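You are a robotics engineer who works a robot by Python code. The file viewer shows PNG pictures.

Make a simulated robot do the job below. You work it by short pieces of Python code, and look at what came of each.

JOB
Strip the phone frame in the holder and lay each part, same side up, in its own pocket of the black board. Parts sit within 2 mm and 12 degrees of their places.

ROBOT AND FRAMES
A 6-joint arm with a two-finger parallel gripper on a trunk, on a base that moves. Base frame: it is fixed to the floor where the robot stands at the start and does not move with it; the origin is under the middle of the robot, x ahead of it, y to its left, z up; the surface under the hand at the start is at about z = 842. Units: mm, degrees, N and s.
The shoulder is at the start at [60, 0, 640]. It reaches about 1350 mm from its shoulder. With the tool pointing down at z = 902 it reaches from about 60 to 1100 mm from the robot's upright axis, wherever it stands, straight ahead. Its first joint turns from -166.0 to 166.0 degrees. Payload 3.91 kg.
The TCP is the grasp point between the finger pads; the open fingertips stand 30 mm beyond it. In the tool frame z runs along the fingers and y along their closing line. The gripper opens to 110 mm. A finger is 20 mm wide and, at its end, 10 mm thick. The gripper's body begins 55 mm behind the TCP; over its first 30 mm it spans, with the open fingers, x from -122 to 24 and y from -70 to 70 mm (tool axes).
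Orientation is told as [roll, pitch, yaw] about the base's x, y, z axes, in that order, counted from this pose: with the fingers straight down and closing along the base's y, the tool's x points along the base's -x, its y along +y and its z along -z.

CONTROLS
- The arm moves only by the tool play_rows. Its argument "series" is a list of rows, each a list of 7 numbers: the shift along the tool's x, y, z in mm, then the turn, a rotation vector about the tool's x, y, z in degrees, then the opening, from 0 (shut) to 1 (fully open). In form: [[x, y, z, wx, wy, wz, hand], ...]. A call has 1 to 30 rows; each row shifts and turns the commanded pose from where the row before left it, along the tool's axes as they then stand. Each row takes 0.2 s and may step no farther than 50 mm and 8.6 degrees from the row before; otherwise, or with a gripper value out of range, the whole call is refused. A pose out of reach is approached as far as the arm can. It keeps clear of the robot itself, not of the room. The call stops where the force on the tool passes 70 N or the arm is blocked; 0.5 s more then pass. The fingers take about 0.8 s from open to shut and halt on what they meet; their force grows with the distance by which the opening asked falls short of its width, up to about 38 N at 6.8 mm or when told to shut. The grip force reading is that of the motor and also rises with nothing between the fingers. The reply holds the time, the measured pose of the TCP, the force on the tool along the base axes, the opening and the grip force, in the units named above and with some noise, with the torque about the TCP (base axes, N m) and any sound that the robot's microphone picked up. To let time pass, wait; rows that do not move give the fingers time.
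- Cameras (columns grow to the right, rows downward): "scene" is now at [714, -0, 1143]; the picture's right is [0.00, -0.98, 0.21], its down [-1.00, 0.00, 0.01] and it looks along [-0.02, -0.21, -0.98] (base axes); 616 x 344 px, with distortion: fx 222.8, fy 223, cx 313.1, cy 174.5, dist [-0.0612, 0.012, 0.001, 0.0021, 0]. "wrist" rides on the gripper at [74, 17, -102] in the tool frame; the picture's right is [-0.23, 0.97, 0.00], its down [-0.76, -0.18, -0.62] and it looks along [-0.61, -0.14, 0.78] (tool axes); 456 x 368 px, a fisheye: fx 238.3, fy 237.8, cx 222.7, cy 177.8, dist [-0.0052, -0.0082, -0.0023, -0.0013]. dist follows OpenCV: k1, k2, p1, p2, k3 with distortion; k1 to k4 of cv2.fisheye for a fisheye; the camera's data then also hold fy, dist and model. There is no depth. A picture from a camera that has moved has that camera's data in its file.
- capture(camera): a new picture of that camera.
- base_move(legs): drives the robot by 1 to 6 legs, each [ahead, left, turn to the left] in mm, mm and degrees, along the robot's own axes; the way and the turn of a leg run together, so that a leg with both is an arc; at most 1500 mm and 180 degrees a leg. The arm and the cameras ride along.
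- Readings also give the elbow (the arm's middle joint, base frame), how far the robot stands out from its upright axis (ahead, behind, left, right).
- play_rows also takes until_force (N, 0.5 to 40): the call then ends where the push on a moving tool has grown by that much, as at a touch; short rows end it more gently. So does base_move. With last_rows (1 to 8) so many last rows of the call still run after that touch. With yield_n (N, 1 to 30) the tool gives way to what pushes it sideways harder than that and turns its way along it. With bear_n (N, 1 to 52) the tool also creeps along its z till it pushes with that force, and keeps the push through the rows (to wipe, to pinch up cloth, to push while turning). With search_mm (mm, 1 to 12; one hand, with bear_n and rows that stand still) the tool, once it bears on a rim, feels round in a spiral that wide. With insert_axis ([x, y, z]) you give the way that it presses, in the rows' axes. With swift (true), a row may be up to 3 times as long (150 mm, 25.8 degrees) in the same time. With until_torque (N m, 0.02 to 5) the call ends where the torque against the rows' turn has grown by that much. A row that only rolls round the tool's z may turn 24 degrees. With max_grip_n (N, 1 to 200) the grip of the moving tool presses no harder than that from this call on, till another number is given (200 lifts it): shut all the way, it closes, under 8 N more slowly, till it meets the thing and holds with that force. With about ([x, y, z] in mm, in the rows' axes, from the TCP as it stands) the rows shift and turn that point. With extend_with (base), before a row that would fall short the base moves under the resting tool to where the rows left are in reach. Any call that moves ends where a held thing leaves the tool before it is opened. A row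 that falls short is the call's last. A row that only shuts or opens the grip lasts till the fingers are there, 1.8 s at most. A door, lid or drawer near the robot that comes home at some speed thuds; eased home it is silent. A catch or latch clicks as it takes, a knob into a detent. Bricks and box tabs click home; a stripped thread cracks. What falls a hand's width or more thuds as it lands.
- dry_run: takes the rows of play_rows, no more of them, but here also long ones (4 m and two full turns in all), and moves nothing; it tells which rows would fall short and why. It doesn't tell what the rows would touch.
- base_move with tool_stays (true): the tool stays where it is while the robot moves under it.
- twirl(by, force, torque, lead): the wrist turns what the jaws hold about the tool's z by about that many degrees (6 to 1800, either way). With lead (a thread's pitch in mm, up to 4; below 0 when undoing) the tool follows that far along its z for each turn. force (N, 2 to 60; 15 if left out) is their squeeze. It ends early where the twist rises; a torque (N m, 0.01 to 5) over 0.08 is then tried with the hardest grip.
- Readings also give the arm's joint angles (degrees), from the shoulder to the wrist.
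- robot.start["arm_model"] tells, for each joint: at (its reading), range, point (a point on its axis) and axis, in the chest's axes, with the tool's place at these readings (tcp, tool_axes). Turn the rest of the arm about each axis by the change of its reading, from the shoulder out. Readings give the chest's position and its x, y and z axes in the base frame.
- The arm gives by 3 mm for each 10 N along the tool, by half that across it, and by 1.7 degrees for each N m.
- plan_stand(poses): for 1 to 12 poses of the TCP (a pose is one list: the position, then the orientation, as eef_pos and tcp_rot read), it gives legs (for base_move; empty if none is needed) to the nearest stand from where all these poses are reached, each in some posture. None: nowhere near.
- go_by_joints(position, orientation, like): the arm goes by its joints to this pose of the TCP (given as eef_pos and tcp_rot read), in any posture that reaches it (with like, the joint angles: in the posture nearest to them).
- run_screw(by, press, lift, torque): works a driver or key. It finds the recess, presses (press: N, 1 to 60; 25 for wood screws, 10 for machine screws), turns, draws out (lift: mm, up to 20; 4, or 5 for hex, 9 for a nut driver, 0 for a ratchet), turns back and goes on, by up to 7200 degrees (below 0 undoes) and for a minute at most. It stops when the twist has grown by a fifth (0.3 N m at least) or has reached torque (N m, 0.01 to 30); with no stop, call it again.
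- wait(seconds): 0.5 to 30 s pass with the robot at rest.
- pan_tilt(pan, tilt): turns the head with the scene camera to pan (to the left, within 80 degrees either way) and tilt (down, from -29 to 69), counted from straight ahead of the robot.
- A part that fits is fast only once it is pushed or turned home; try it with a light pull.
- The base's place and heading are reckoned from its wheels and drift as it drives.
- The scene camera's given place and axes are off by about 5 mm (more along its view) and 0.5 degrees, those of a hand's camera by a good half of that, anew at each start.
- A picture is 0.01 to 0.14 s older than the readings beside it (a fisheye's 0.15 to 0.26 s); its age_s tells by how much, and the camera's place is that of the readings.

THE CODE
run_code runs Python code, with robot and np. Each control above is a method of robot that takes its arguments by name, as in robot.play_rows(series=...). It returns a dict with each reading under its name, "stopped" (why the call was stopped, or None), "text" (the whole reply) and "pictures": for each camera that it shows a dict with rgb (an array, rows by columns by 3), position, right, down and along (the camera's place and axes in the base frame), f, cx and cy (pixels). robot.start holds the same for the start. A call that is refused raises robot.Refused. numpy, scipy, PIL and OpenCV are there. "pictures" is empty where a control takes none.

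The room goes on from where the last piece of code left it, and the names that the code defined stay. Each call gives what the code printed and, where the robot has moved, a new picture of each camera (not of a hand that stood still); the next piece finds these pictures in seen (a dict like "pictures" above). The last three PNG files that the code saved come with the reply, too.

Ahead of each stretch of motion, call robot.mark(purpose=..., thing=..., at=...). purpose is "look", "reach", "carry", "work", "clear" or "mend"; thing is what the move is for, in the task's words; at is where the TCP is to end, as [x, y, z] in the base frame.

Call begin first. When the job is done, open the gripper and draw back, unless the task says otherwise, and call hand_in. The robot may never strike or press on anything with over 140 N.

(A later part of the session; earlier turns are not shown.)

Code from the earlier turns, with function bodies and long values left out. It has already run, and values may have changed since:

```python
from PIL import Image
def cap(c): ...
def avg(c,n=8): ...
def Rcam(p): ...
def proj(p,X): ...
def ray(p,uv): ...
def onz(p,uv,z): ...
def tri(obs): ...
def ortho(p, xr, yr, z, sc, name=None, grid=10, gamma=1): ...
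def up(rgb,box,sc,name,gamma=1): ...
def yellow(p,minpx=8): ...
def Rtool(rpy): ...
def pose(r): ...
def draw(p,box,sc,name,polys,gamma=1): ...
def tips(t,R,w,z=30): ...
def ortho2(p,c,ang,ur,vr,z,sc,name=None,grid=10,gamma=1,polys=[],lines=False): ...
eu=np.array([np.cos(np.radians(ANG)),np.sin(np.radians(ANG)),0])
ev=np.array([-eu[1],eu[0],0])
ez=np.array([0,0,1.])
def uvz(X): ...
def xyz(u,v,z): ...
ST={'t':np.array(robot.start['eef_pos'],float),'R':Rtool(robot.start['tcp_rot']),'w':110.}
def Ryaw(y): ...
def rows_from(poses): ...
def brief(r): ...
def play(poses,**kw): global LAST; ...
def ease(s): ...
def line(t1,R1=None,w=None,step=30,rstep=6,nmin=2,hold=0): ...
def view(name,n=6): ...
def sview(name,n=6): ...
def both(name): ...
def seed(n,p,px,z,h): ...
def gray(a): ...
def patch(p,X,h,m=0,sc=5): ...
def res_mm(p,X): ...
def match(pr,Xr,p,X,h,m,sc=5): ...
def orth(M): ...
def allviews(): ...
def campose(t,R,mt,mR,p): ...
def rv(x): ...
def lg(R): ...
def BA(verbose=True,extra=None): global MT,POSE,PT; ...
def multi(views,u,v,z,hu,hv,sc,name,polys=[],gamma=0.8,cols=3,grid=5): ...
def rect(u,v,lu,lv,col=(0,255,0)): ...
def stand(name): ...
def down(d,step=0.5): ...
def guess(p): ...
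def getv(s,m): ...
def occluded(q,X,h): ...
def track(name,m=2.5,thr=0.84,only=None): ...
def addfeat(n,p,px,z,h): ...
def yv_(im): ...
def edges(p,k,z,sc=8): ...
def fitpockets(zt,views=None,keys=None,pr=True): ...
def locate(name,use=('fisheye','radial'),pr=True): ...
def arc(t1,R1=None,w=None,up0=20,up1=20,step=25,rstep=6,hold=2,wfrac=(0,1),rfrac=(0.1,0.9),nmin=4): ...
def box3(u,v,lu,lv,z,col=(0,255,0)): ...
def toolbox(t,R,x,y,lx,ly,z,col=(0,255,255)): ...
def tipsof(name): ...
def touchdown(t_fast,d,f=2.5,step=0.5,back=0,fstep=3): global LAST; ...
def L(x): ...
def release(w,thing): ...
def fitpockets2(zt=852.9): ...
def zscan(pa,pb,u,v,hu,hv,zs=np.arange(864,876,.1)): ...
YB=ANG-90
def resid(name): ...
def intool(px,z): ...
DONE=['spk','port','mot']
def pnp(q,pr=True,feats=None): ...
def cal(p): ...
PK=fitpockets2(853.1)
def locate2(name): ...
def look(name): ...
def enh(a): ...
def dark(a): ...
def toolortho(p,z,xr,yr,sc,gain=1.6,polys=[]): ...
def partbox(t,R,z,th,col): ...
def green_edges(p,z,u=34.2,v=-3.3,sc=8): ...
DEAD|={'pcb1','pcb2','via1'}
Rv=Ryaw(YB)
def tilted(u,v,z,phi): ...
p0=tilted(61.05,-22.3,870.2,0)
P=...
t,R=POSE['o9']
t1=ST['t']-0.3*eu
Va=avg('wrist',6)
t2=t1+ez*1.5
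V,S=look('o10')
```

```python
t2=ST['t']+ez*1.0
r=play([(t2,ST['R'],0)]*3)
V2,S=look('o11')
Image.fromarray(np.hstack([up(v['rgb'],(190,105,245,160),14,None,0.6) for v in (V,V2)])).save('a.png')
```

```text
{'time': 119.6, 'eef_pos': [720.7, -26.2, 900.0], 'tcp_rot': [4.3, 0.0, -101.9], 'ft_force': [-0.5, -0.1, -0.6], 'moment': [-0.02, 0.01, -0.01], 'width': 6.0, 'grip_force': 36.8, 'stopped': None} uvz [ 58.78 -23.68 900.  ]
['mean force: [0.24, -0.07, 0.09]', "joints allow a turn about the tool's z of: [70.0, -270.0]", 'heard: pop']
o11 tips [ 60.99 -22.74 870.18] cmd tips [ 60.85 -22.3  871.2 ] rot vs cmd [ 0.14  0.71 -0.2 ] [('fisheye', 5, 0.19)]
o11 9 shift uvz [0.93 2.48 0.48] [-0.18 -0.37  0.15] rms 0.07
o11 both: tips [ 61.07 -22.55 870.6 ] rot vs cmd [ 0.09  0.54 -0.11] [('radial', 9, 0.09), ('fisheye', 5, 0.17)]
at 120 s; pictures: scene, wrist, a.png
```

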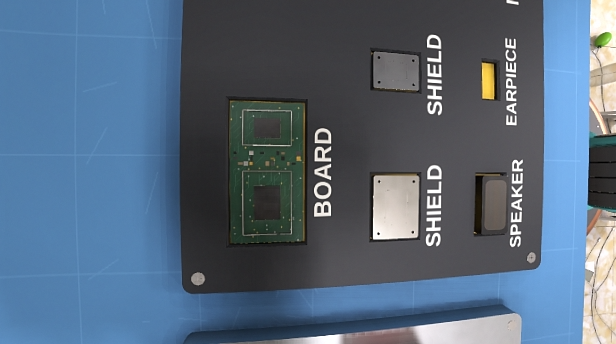

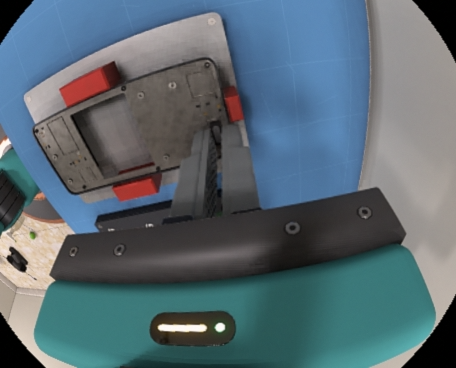

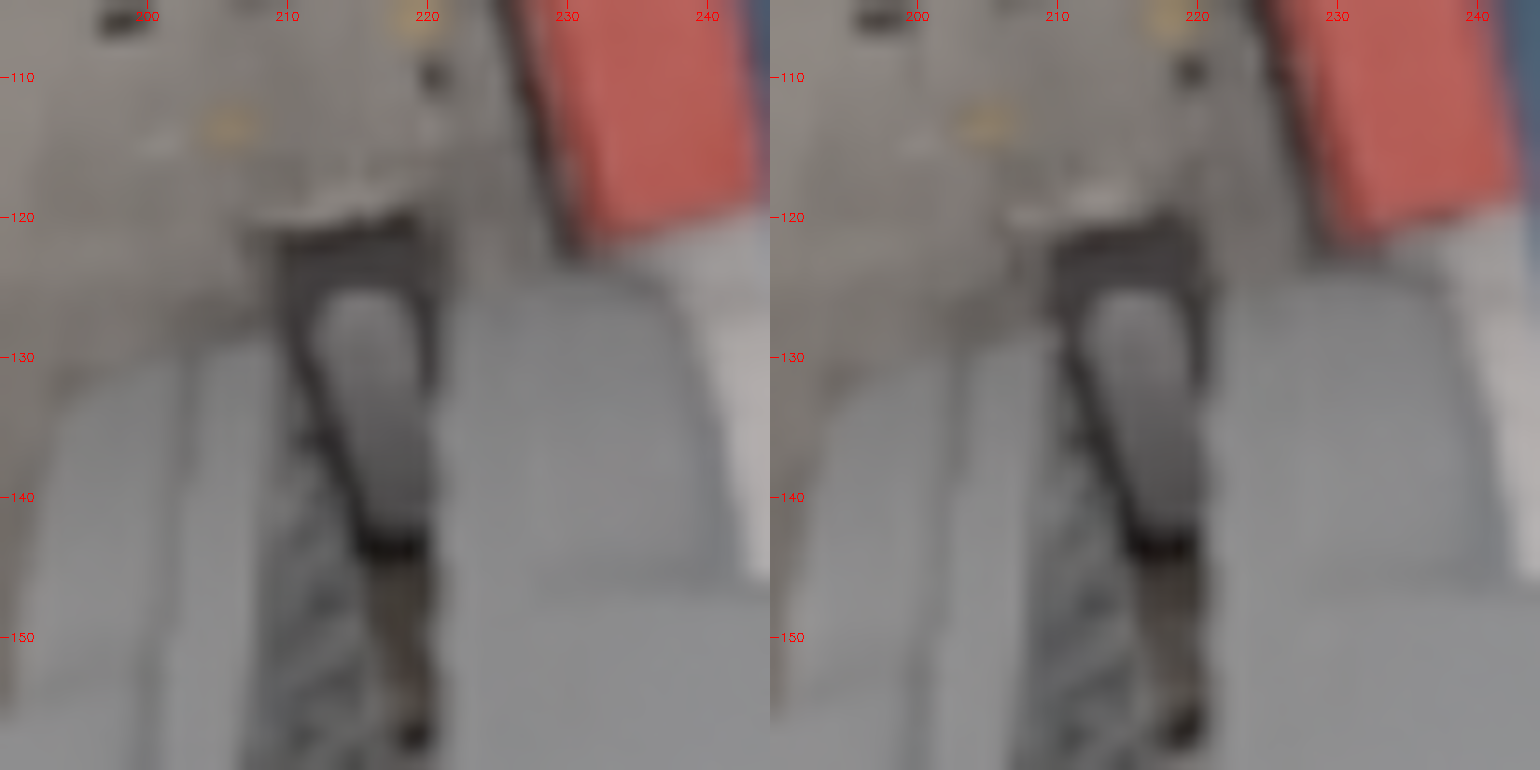

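```python
DEAD|={'ear'}; DONE.append('ear')
ex=intool((216.9,133.7),28.3)[0]; print(ex)
ex_=5.7
tg,Rg=tilted(-54.92+0.2,-172.75-ex_+0.3,858.8,0.5)
robot.mark(purpose='carry',thing='earpiece',at=L(xyz(-54.9,-178.5,883.8)))
P=arc(tg,Rg,up0=45,up1=45,step=30,hold=3,rfrac=(0.25,0.8))
print(np.array([uvz(p[0]+p[1][:,2]*30) for p in P]).round(1))
r=play(P)
V,S=look('p1')
t,R=POSE['p1']; print('part at',uvz(t+R@np.array([ex_,0,30])),np.round(PK['ear'],2), lg(R@Rv.T))
draw(dict(cal(V),rgb=V['rgb']*1.3),np.array([192,105,242,155]),20,'a.png',[box3(*PK['ear'][:4],852.4),toolbox(t,R,ex_,0,16,7,28.4),toolbox(t,R,ex_,0,16,7,32.4,(255,0,255))],0.7)
```

```text
[ 5.92053151  0.0624837  28.3       ]
[[  60.3  -23.   876.2]
 [  55.1  -30.2  886.5]
 [  43.8  -45.8  894.3]
 [  28.6  -66.3  898.4]
 [  11.3  -89.5  899.3]
 [  -6.6 -113.4  897.2]
 [ -23.8 -136.3  892.4]
 [ -38.6 -156.2  884.9]
 [ -49.4 -170.8  874.8]
 [ -54.2 -177.5  863.8]
 [ -54.7 -178.1  858.8]
 [ -54.7 -178.1  858.8]
 [ -54.7 -178.1  858.8]
 [ -54.7 -178.1  858.8]]
{'time': 122.5, 'eef_pos': [577.9, -153.2, 888.6], 'tcp_rot': [0.0, 0.2, -101.8], 'ft_force': [-0.6, 0.6, 0.3], 'moment': [0.0, -0.03, -0.01], 'width': 6.0, 'grip_force': 36.9, 'stopped': None} uvz [ -55.03 -177.2   888.6 ]
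['mean force: [0.02, -0.64, 0.28]', "joints allow a turn about the tool's z of: [80.0, -250.0]"]
p1 tips [ -54.99 -177.51  859.34] cmd tips [ -54.72 -178.15  858.8 ] rot vs cmd [ 0.28  0.33 -0.08] [('fisheye', 7, 0.06)]
p1 both: tips [ -55.06 -177.48  859.36] rot vs cmd [ 0.28  0.31 -0.13] [('radial', 1, 0.85), ('fisheye', 7, 0.07)]
part at [ -55.04560231 -171.78275935  859.38090839] [ -54.92 -172.82    7.9    16.76] [ 0.17738625 -0.17916595 -0.12838287]
at 123 s; pictures: scene, wrist, a.png
```

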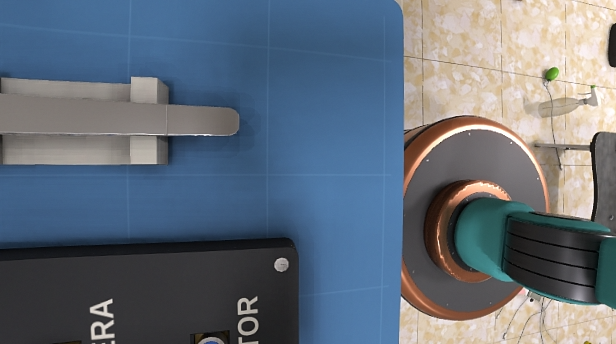

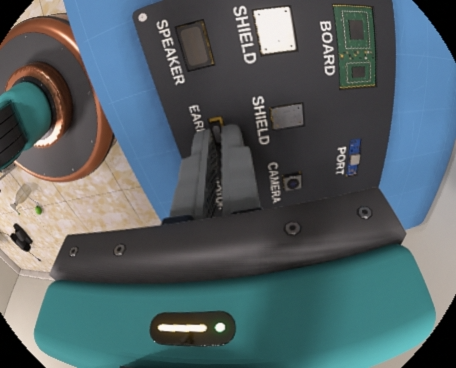

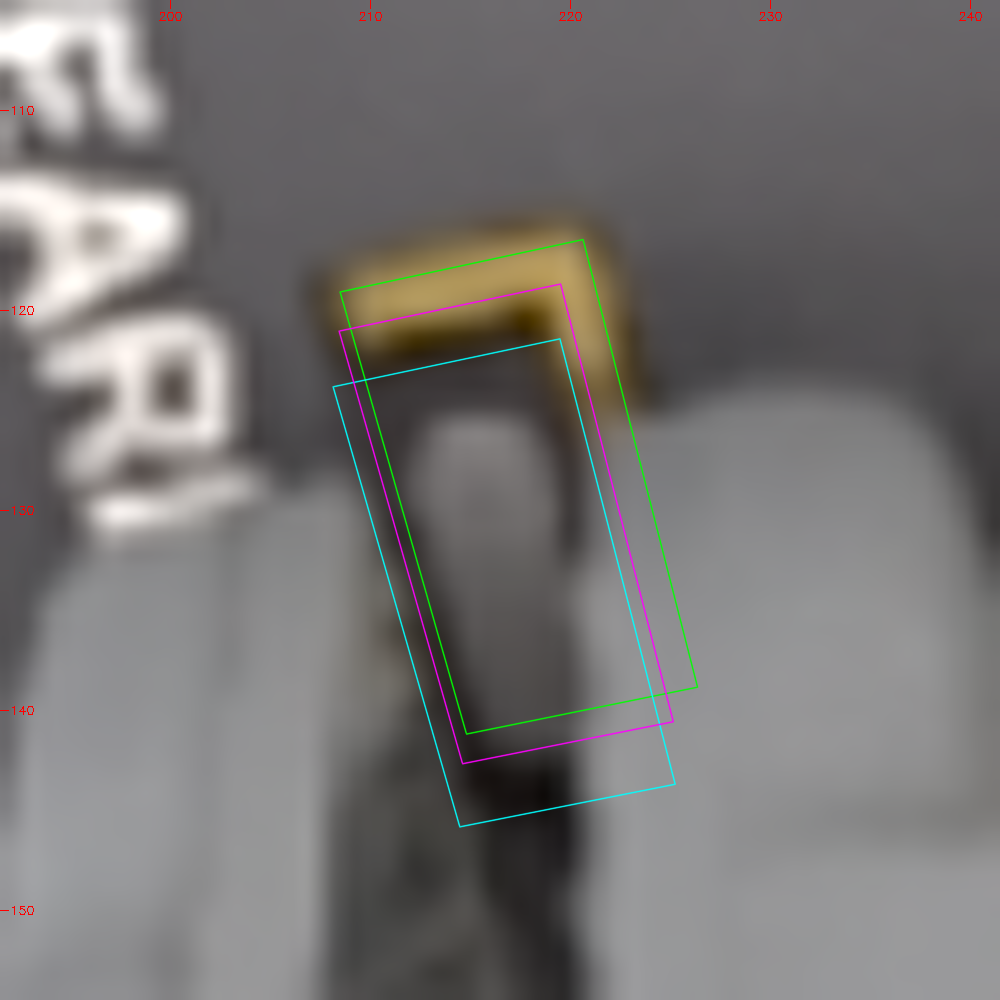

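```python
r=touchdown(ST['t']+0.15*eu-0.85*ev-ez*2.3,5.0,f=2.5)
V,S=look('p2')
t,R=POSE['p2']; print('part at',uvz(t+R@np.array([ex_,0,30])),np.round(PK['ear'],2))
draw(dict(cal(V),rgb=V['rgb']*1.3),np.array([192,105,242,155]),20,'a.png',[box3(*PK['ear'][:4],852.4),toolbox(t,R,ex_,0,16,7,28.4)],0.7)
```

```text
{'time': 125.2, 'eef_pos': [577.1, -155.5, 883.5], 'tcp_rot': [0.0, 0.2, -101.8], 'ft_force': [0.4, 0.5, 0.9], 'moment': [0.04, 0.02, -0.03], 'width': 6.0, 'grip_force': 36.8, 'stopped': "stopped in row 11: the force on the tool changed by as much as was asked; the commanded pose now lies on the row's line, as far along as the tool got"} uvz [ -55.34 -179.61  883.5 ]
["joints allow a turn about the tool's z of: [80.0, -250.0]", "stopped in row 11: the force on the tool changed by as much as was asked; the commanded pose now lies on the row's line, as far along as the tool got"]
rows z [886.5, 886.0, 885.5, 885.0, 884.5, 884.0, 883.5, 883.0, 882.5, 882.0, 881.5]
p2 tips [ -55.33 -179.01  853.63] cmd tips [ -54.57 -179.    853.5 ] rot vs cmd [ 0.32  0.38 -0.07] [('fisheye', 8, 0.06)]
p2 both: tips [ -55.37 -178.97  853.77] rot vs cmd [ 0.26  0.46 -0.11] [('radial', 1, 0.37), ('fisheye', 8, 0.07)]
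part at [ -55.36095881 -173.2669774   853.78435281] [ -54.92 -172.82    7.9    16.76]
at 125 s; pictures: scene, wrist, a.png
```

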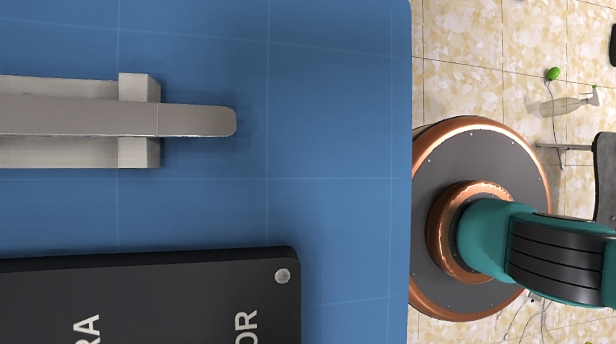

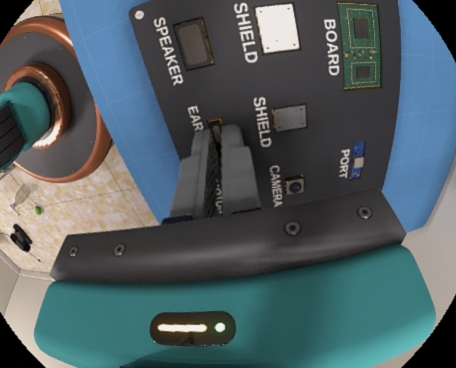

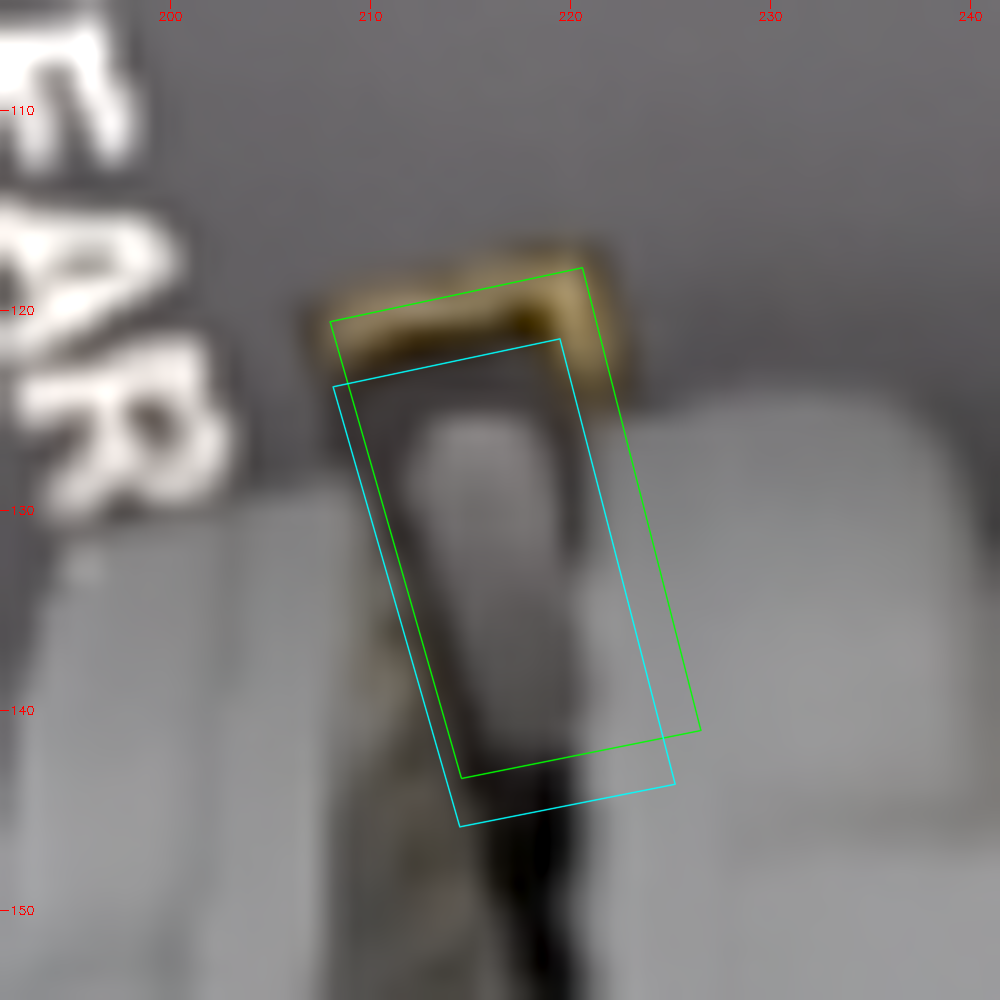

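```python
ST['t'][2]=883.5
tt=ST['t']+0.35*eu+0.4*ev
robot.mark(purpose='clear',thing='earpiece',at=L(xyz(-10,-65,960)))
r=play([(tt,ST['R'],ST['w']),(tt,ST['R'],ST['w']),(tt,ST['R'],11)],max_grip_n=200)
P=arc(xyz(-10,-65,960),Ryaw(YB),w=110,up0=65,up1=-10,step=30,wfrac=(0.35,0.95),hold=3)
print(np.array([list(uvz(p[0]))+[p[2]] for p in P]).round(1))
r=play(P)
V,S=look('z1')
multi([S],-5,-172,853.5,72,78,9,'a.png',[rect(*PK[k]) for k in PK],cols=1,gamma=.7,grid=10)
multi([V],0,-3,867,80,60,7,'b.png',[],cols=1,gamma=.9,grid=10)
```

```text
{'time': 126.1, 'eef_pos': [577.1, -153.5, 883.5], 'tcp_rot': [0.1, 0.2, -101.8], 'ft_force': [0.0, 0.1, -0.1], 'moment': [0.01, 0.03, -0.02], 'width': 10.8, 'grip_force': 0.2, 'stopped': None} uvz [ -55.75 -177.65  883.5 ]
['mean force: [0.09, 0.16, 1.06]', "joints allow a turn about the tool's z of: [80.0, -250.0]"]
[[ -54.3 -178.2  890.2   11. ]
 [ -52.2 -172.9  906.7   11. ]
 [ -46.1 -157.1  924.6   15.1]
 [ -36.9 -133.6  937.9   35.8]
 [ -27.  -108.4  946.5   56.4]
 [ -18.2  -85.8  952.2   77. ]
 [ -11.9  -70.   956.5   97.6]
 [ -10.   -65.   960.   110. ]
 [ -10.   -65.   960.   110. ]
 [ -10.   -65.   960.   110. ]
 [ -10.   -65.   960.   110. ]]
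{'time': 128.5, 'eef_pos': [643.5, -52.0, 960.7], 'tcp_rot': [-0.3, 0.1, -101.8], 'ft_force': [-0.3, 0.0, -1.1], 'moment': [-0.02, -0.02, 0.02], 'width': 110.0, 'grip_force': 0.1, 'stopped': None} uvz [-11.51 -64.72 960.7 ]
['mean force: [-0.04, 0.17, 0.38]', "joints allow a turn about the tool's z of: [70.0, -270.0]"]
z1 tips [-10.53 -64.47 929.74] cmd tips [-10. -65. 930.] rot vs cmd [ 0.2  -0.01 -0.18] [('fisheye', 8, 0.12)]
z1 14 shift uvz [1.08 2.22 0.65] [-0.06 -0.04  0.06] rms 0.08
z1 both: tips [-10.47 -64.3  929.94] rot vs cmd [ 0.11  0.07 -0.21] [('radial', 14, 0.16), ('fisheye', 8, 0.15)]
at 128 s; pictures: scene, wrist, a.png, b.png
```

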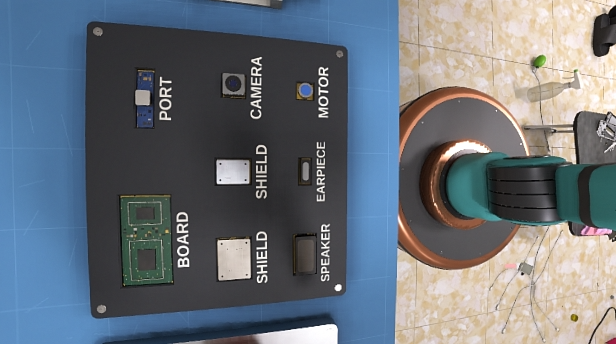

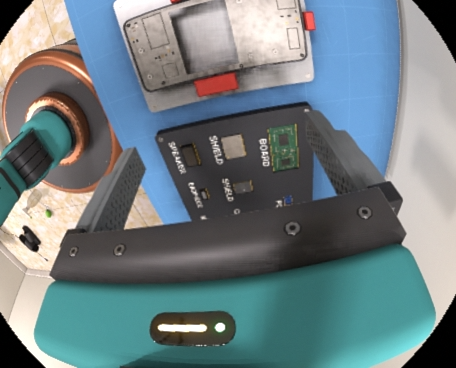

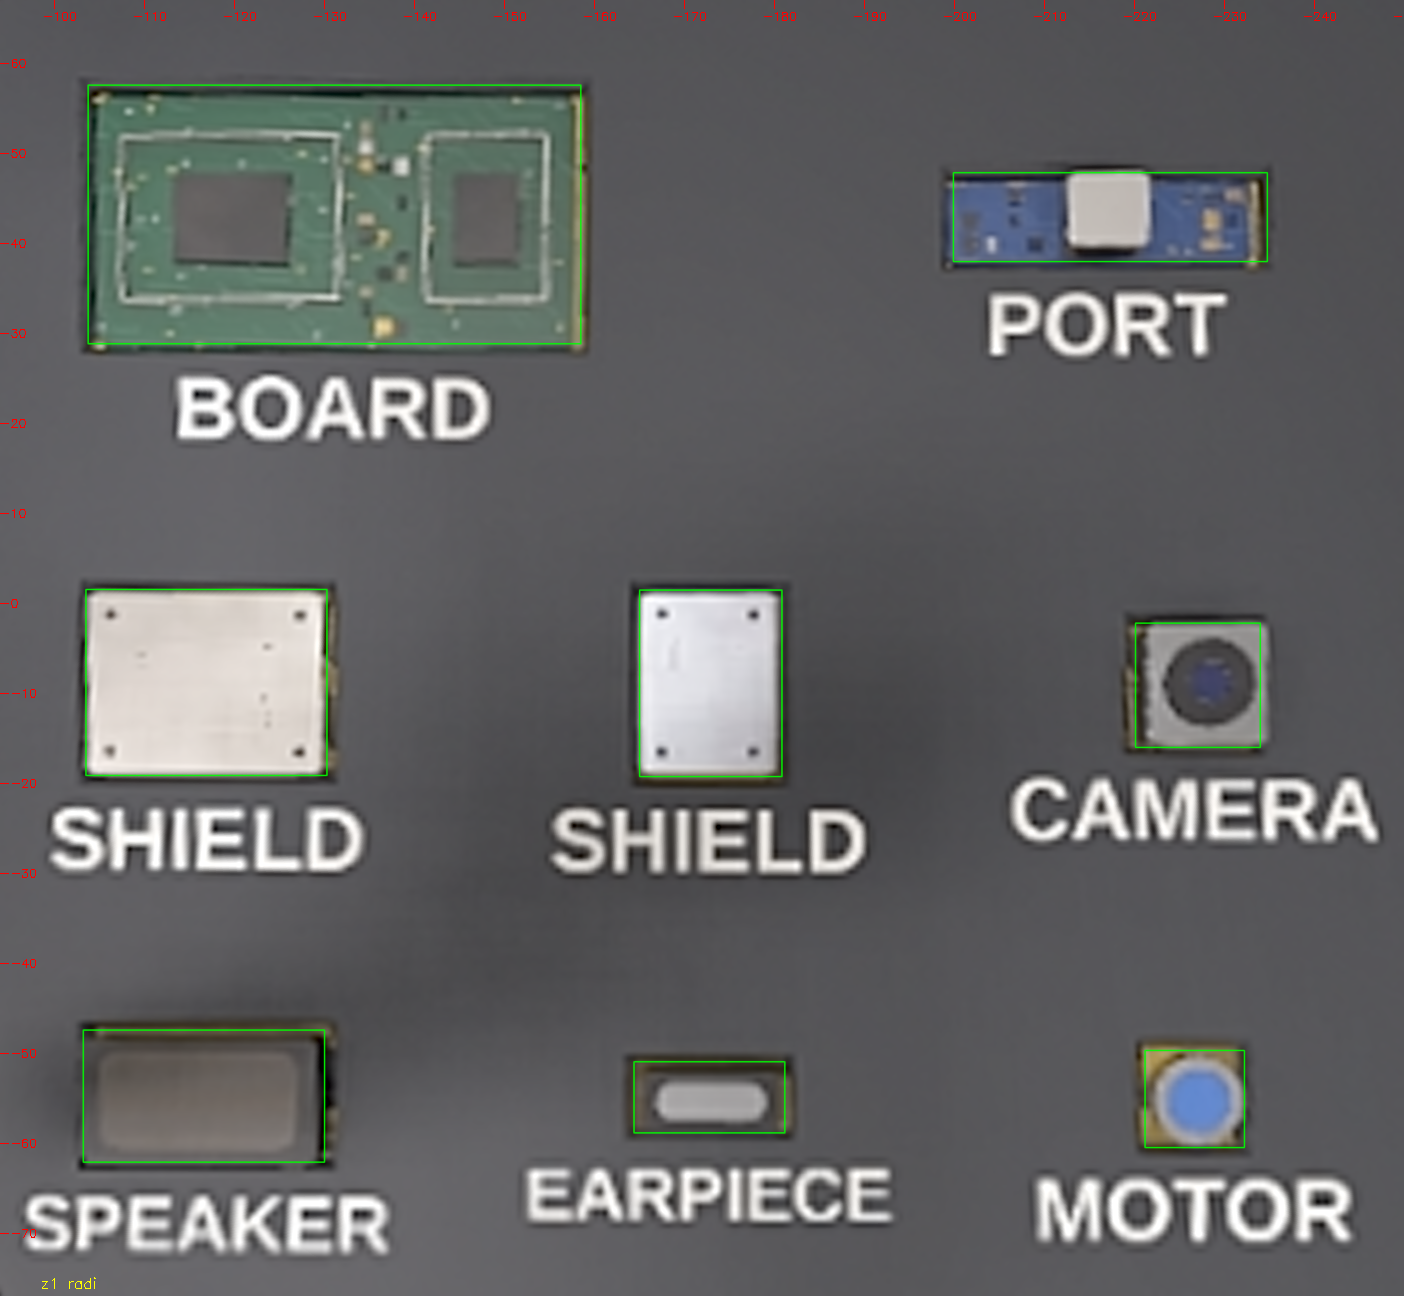

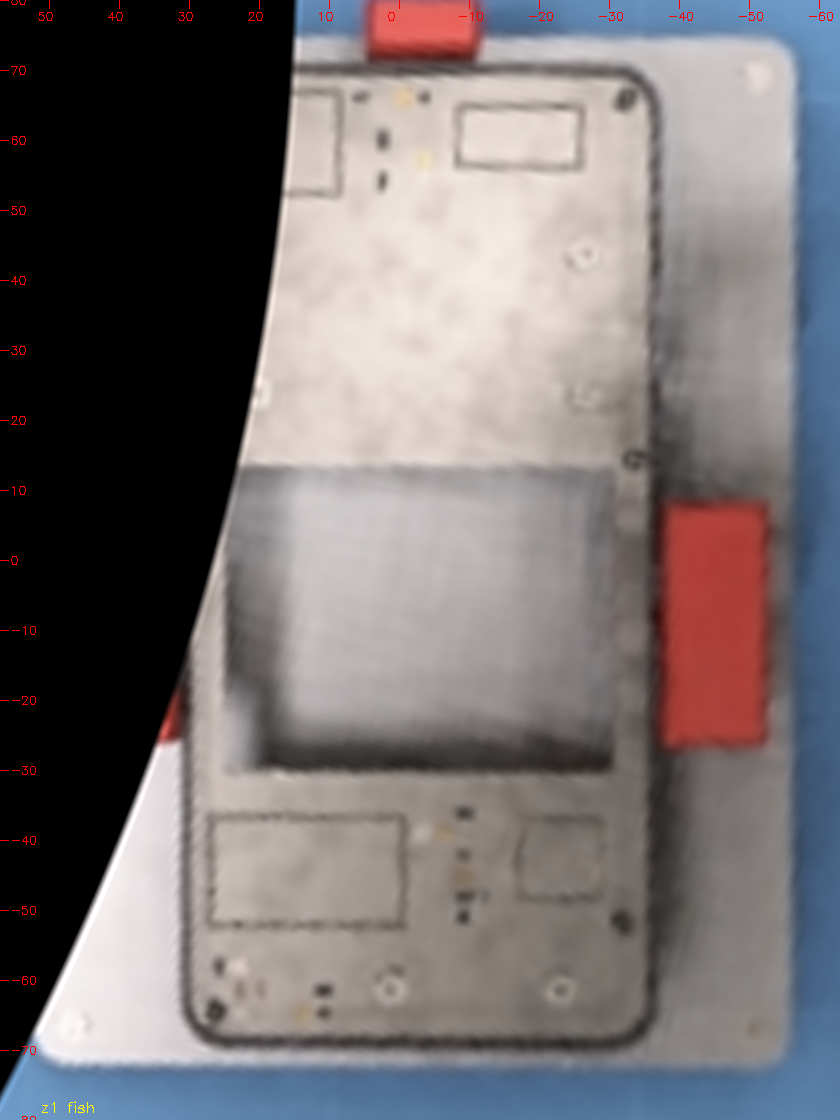

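```python
zs=np.arange(849,860,.1); Z=getv('z1','radial')
def zz(n,*a,m='radial'): return zscan(Z,getv(n,m),*a,zs=zs)
print('sh1 dots',[zz('o6',-8.8+a,-116.7+b,1.6,1.6) for a in(7.6,-7.6) for b in(10.6,-10.6)])
print('sh2 dots',[zz('o6',-8.9+a,-172.7+b,1.6,1.6) for a in(7.6,-7.6) for b in(5.1,-5.1)])
print('board',[zz('o6',a,b,2.5,2.5) for a,b in((52,-107.5),(34,-107.5),(52,-154.5),(34,-154.5))])
print('port',[zz('n1',42.7,b,3,3) for b in(-204,-229)])
print('camera',zz('n1',-9,-227,5.5,5.5),'motor',zz('n1',-55.1,-226.7,4.5,4.5),'speaker',zz('o6',-54.8,-116.6,6,12))
print('labels',zz('o6',-26.5,-172.3,4,14),zz('n1',-23,-226.3,4,14))
Vz=getv('z1','fisheye'); print('earpiece',zscan(Z,Vz,-54.9,-172.8,3,7,zs=zs),'speaker',zscan(Z,Vz,-54.8,-116.6,6,12,zs=zs))
multi([Z,Vz],-55,-172.8,854.8,9,14,28,'a.png',[rect(*PK['ear'])],cols=2,gamma=.55,grid=2)
```

```text
sh1 dots [(853.2, np.float64(0.94)), (853.2, np.float64(0.95)), (853.2, np.float64(0.9)), (853.2, np.float64(0.95))]
sh2 dots [(853.5, np.float64(0.93)), (853.4, np.float64(0.95)), (853.3, np.float64(0.92)), (853.4, np.float64(0.93))]
board [(852.6, np.float64(0.86)), (852.7, np.float64(0.9)), (852.9, np.float64(0.83)), (853.1, np.float64(0.87))]
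port [(852.1, np.float64(0.89)), (852.4, np.float64(0.83))]
camera (856.5, np.float64(0.93)) motor (853.9, np.float64(0.83)) speaker (853.0, np.float64(0.78))
labels (853.1, np.float64(0.97)) (853.3, np.float64(0.95))
earpiece (855.2, np.float64(0.78)) speaker (855.5, np.float64(0.81))
at 128 s; pictures: a.png
```

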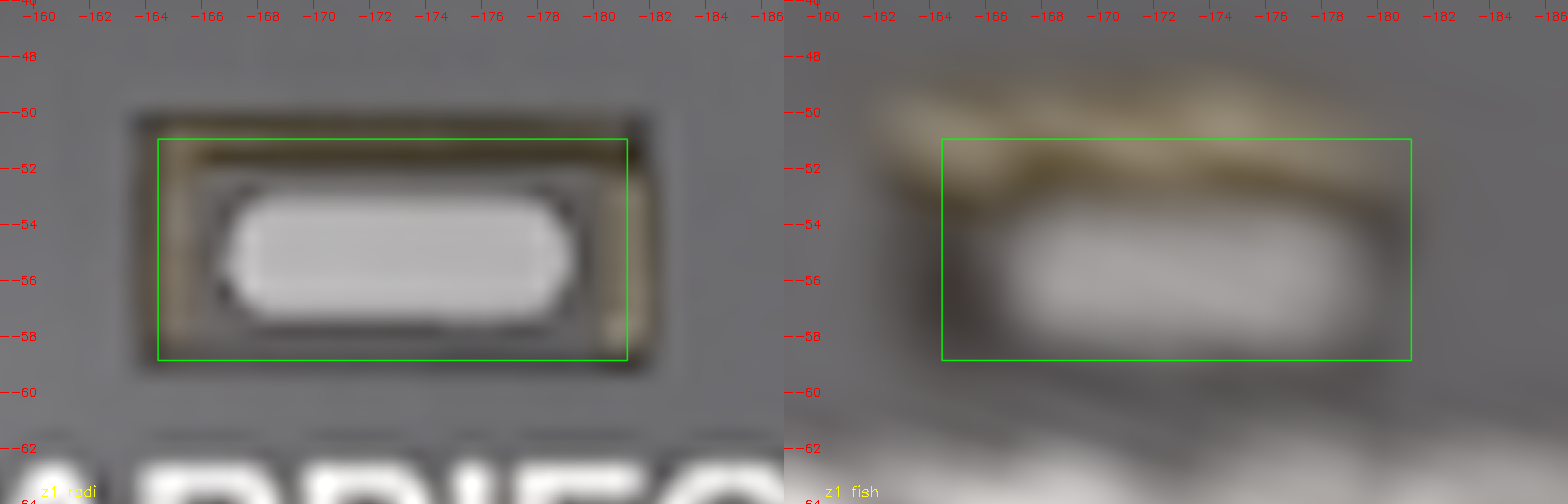

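Request:
hand_in()

```text
Handed in.
```

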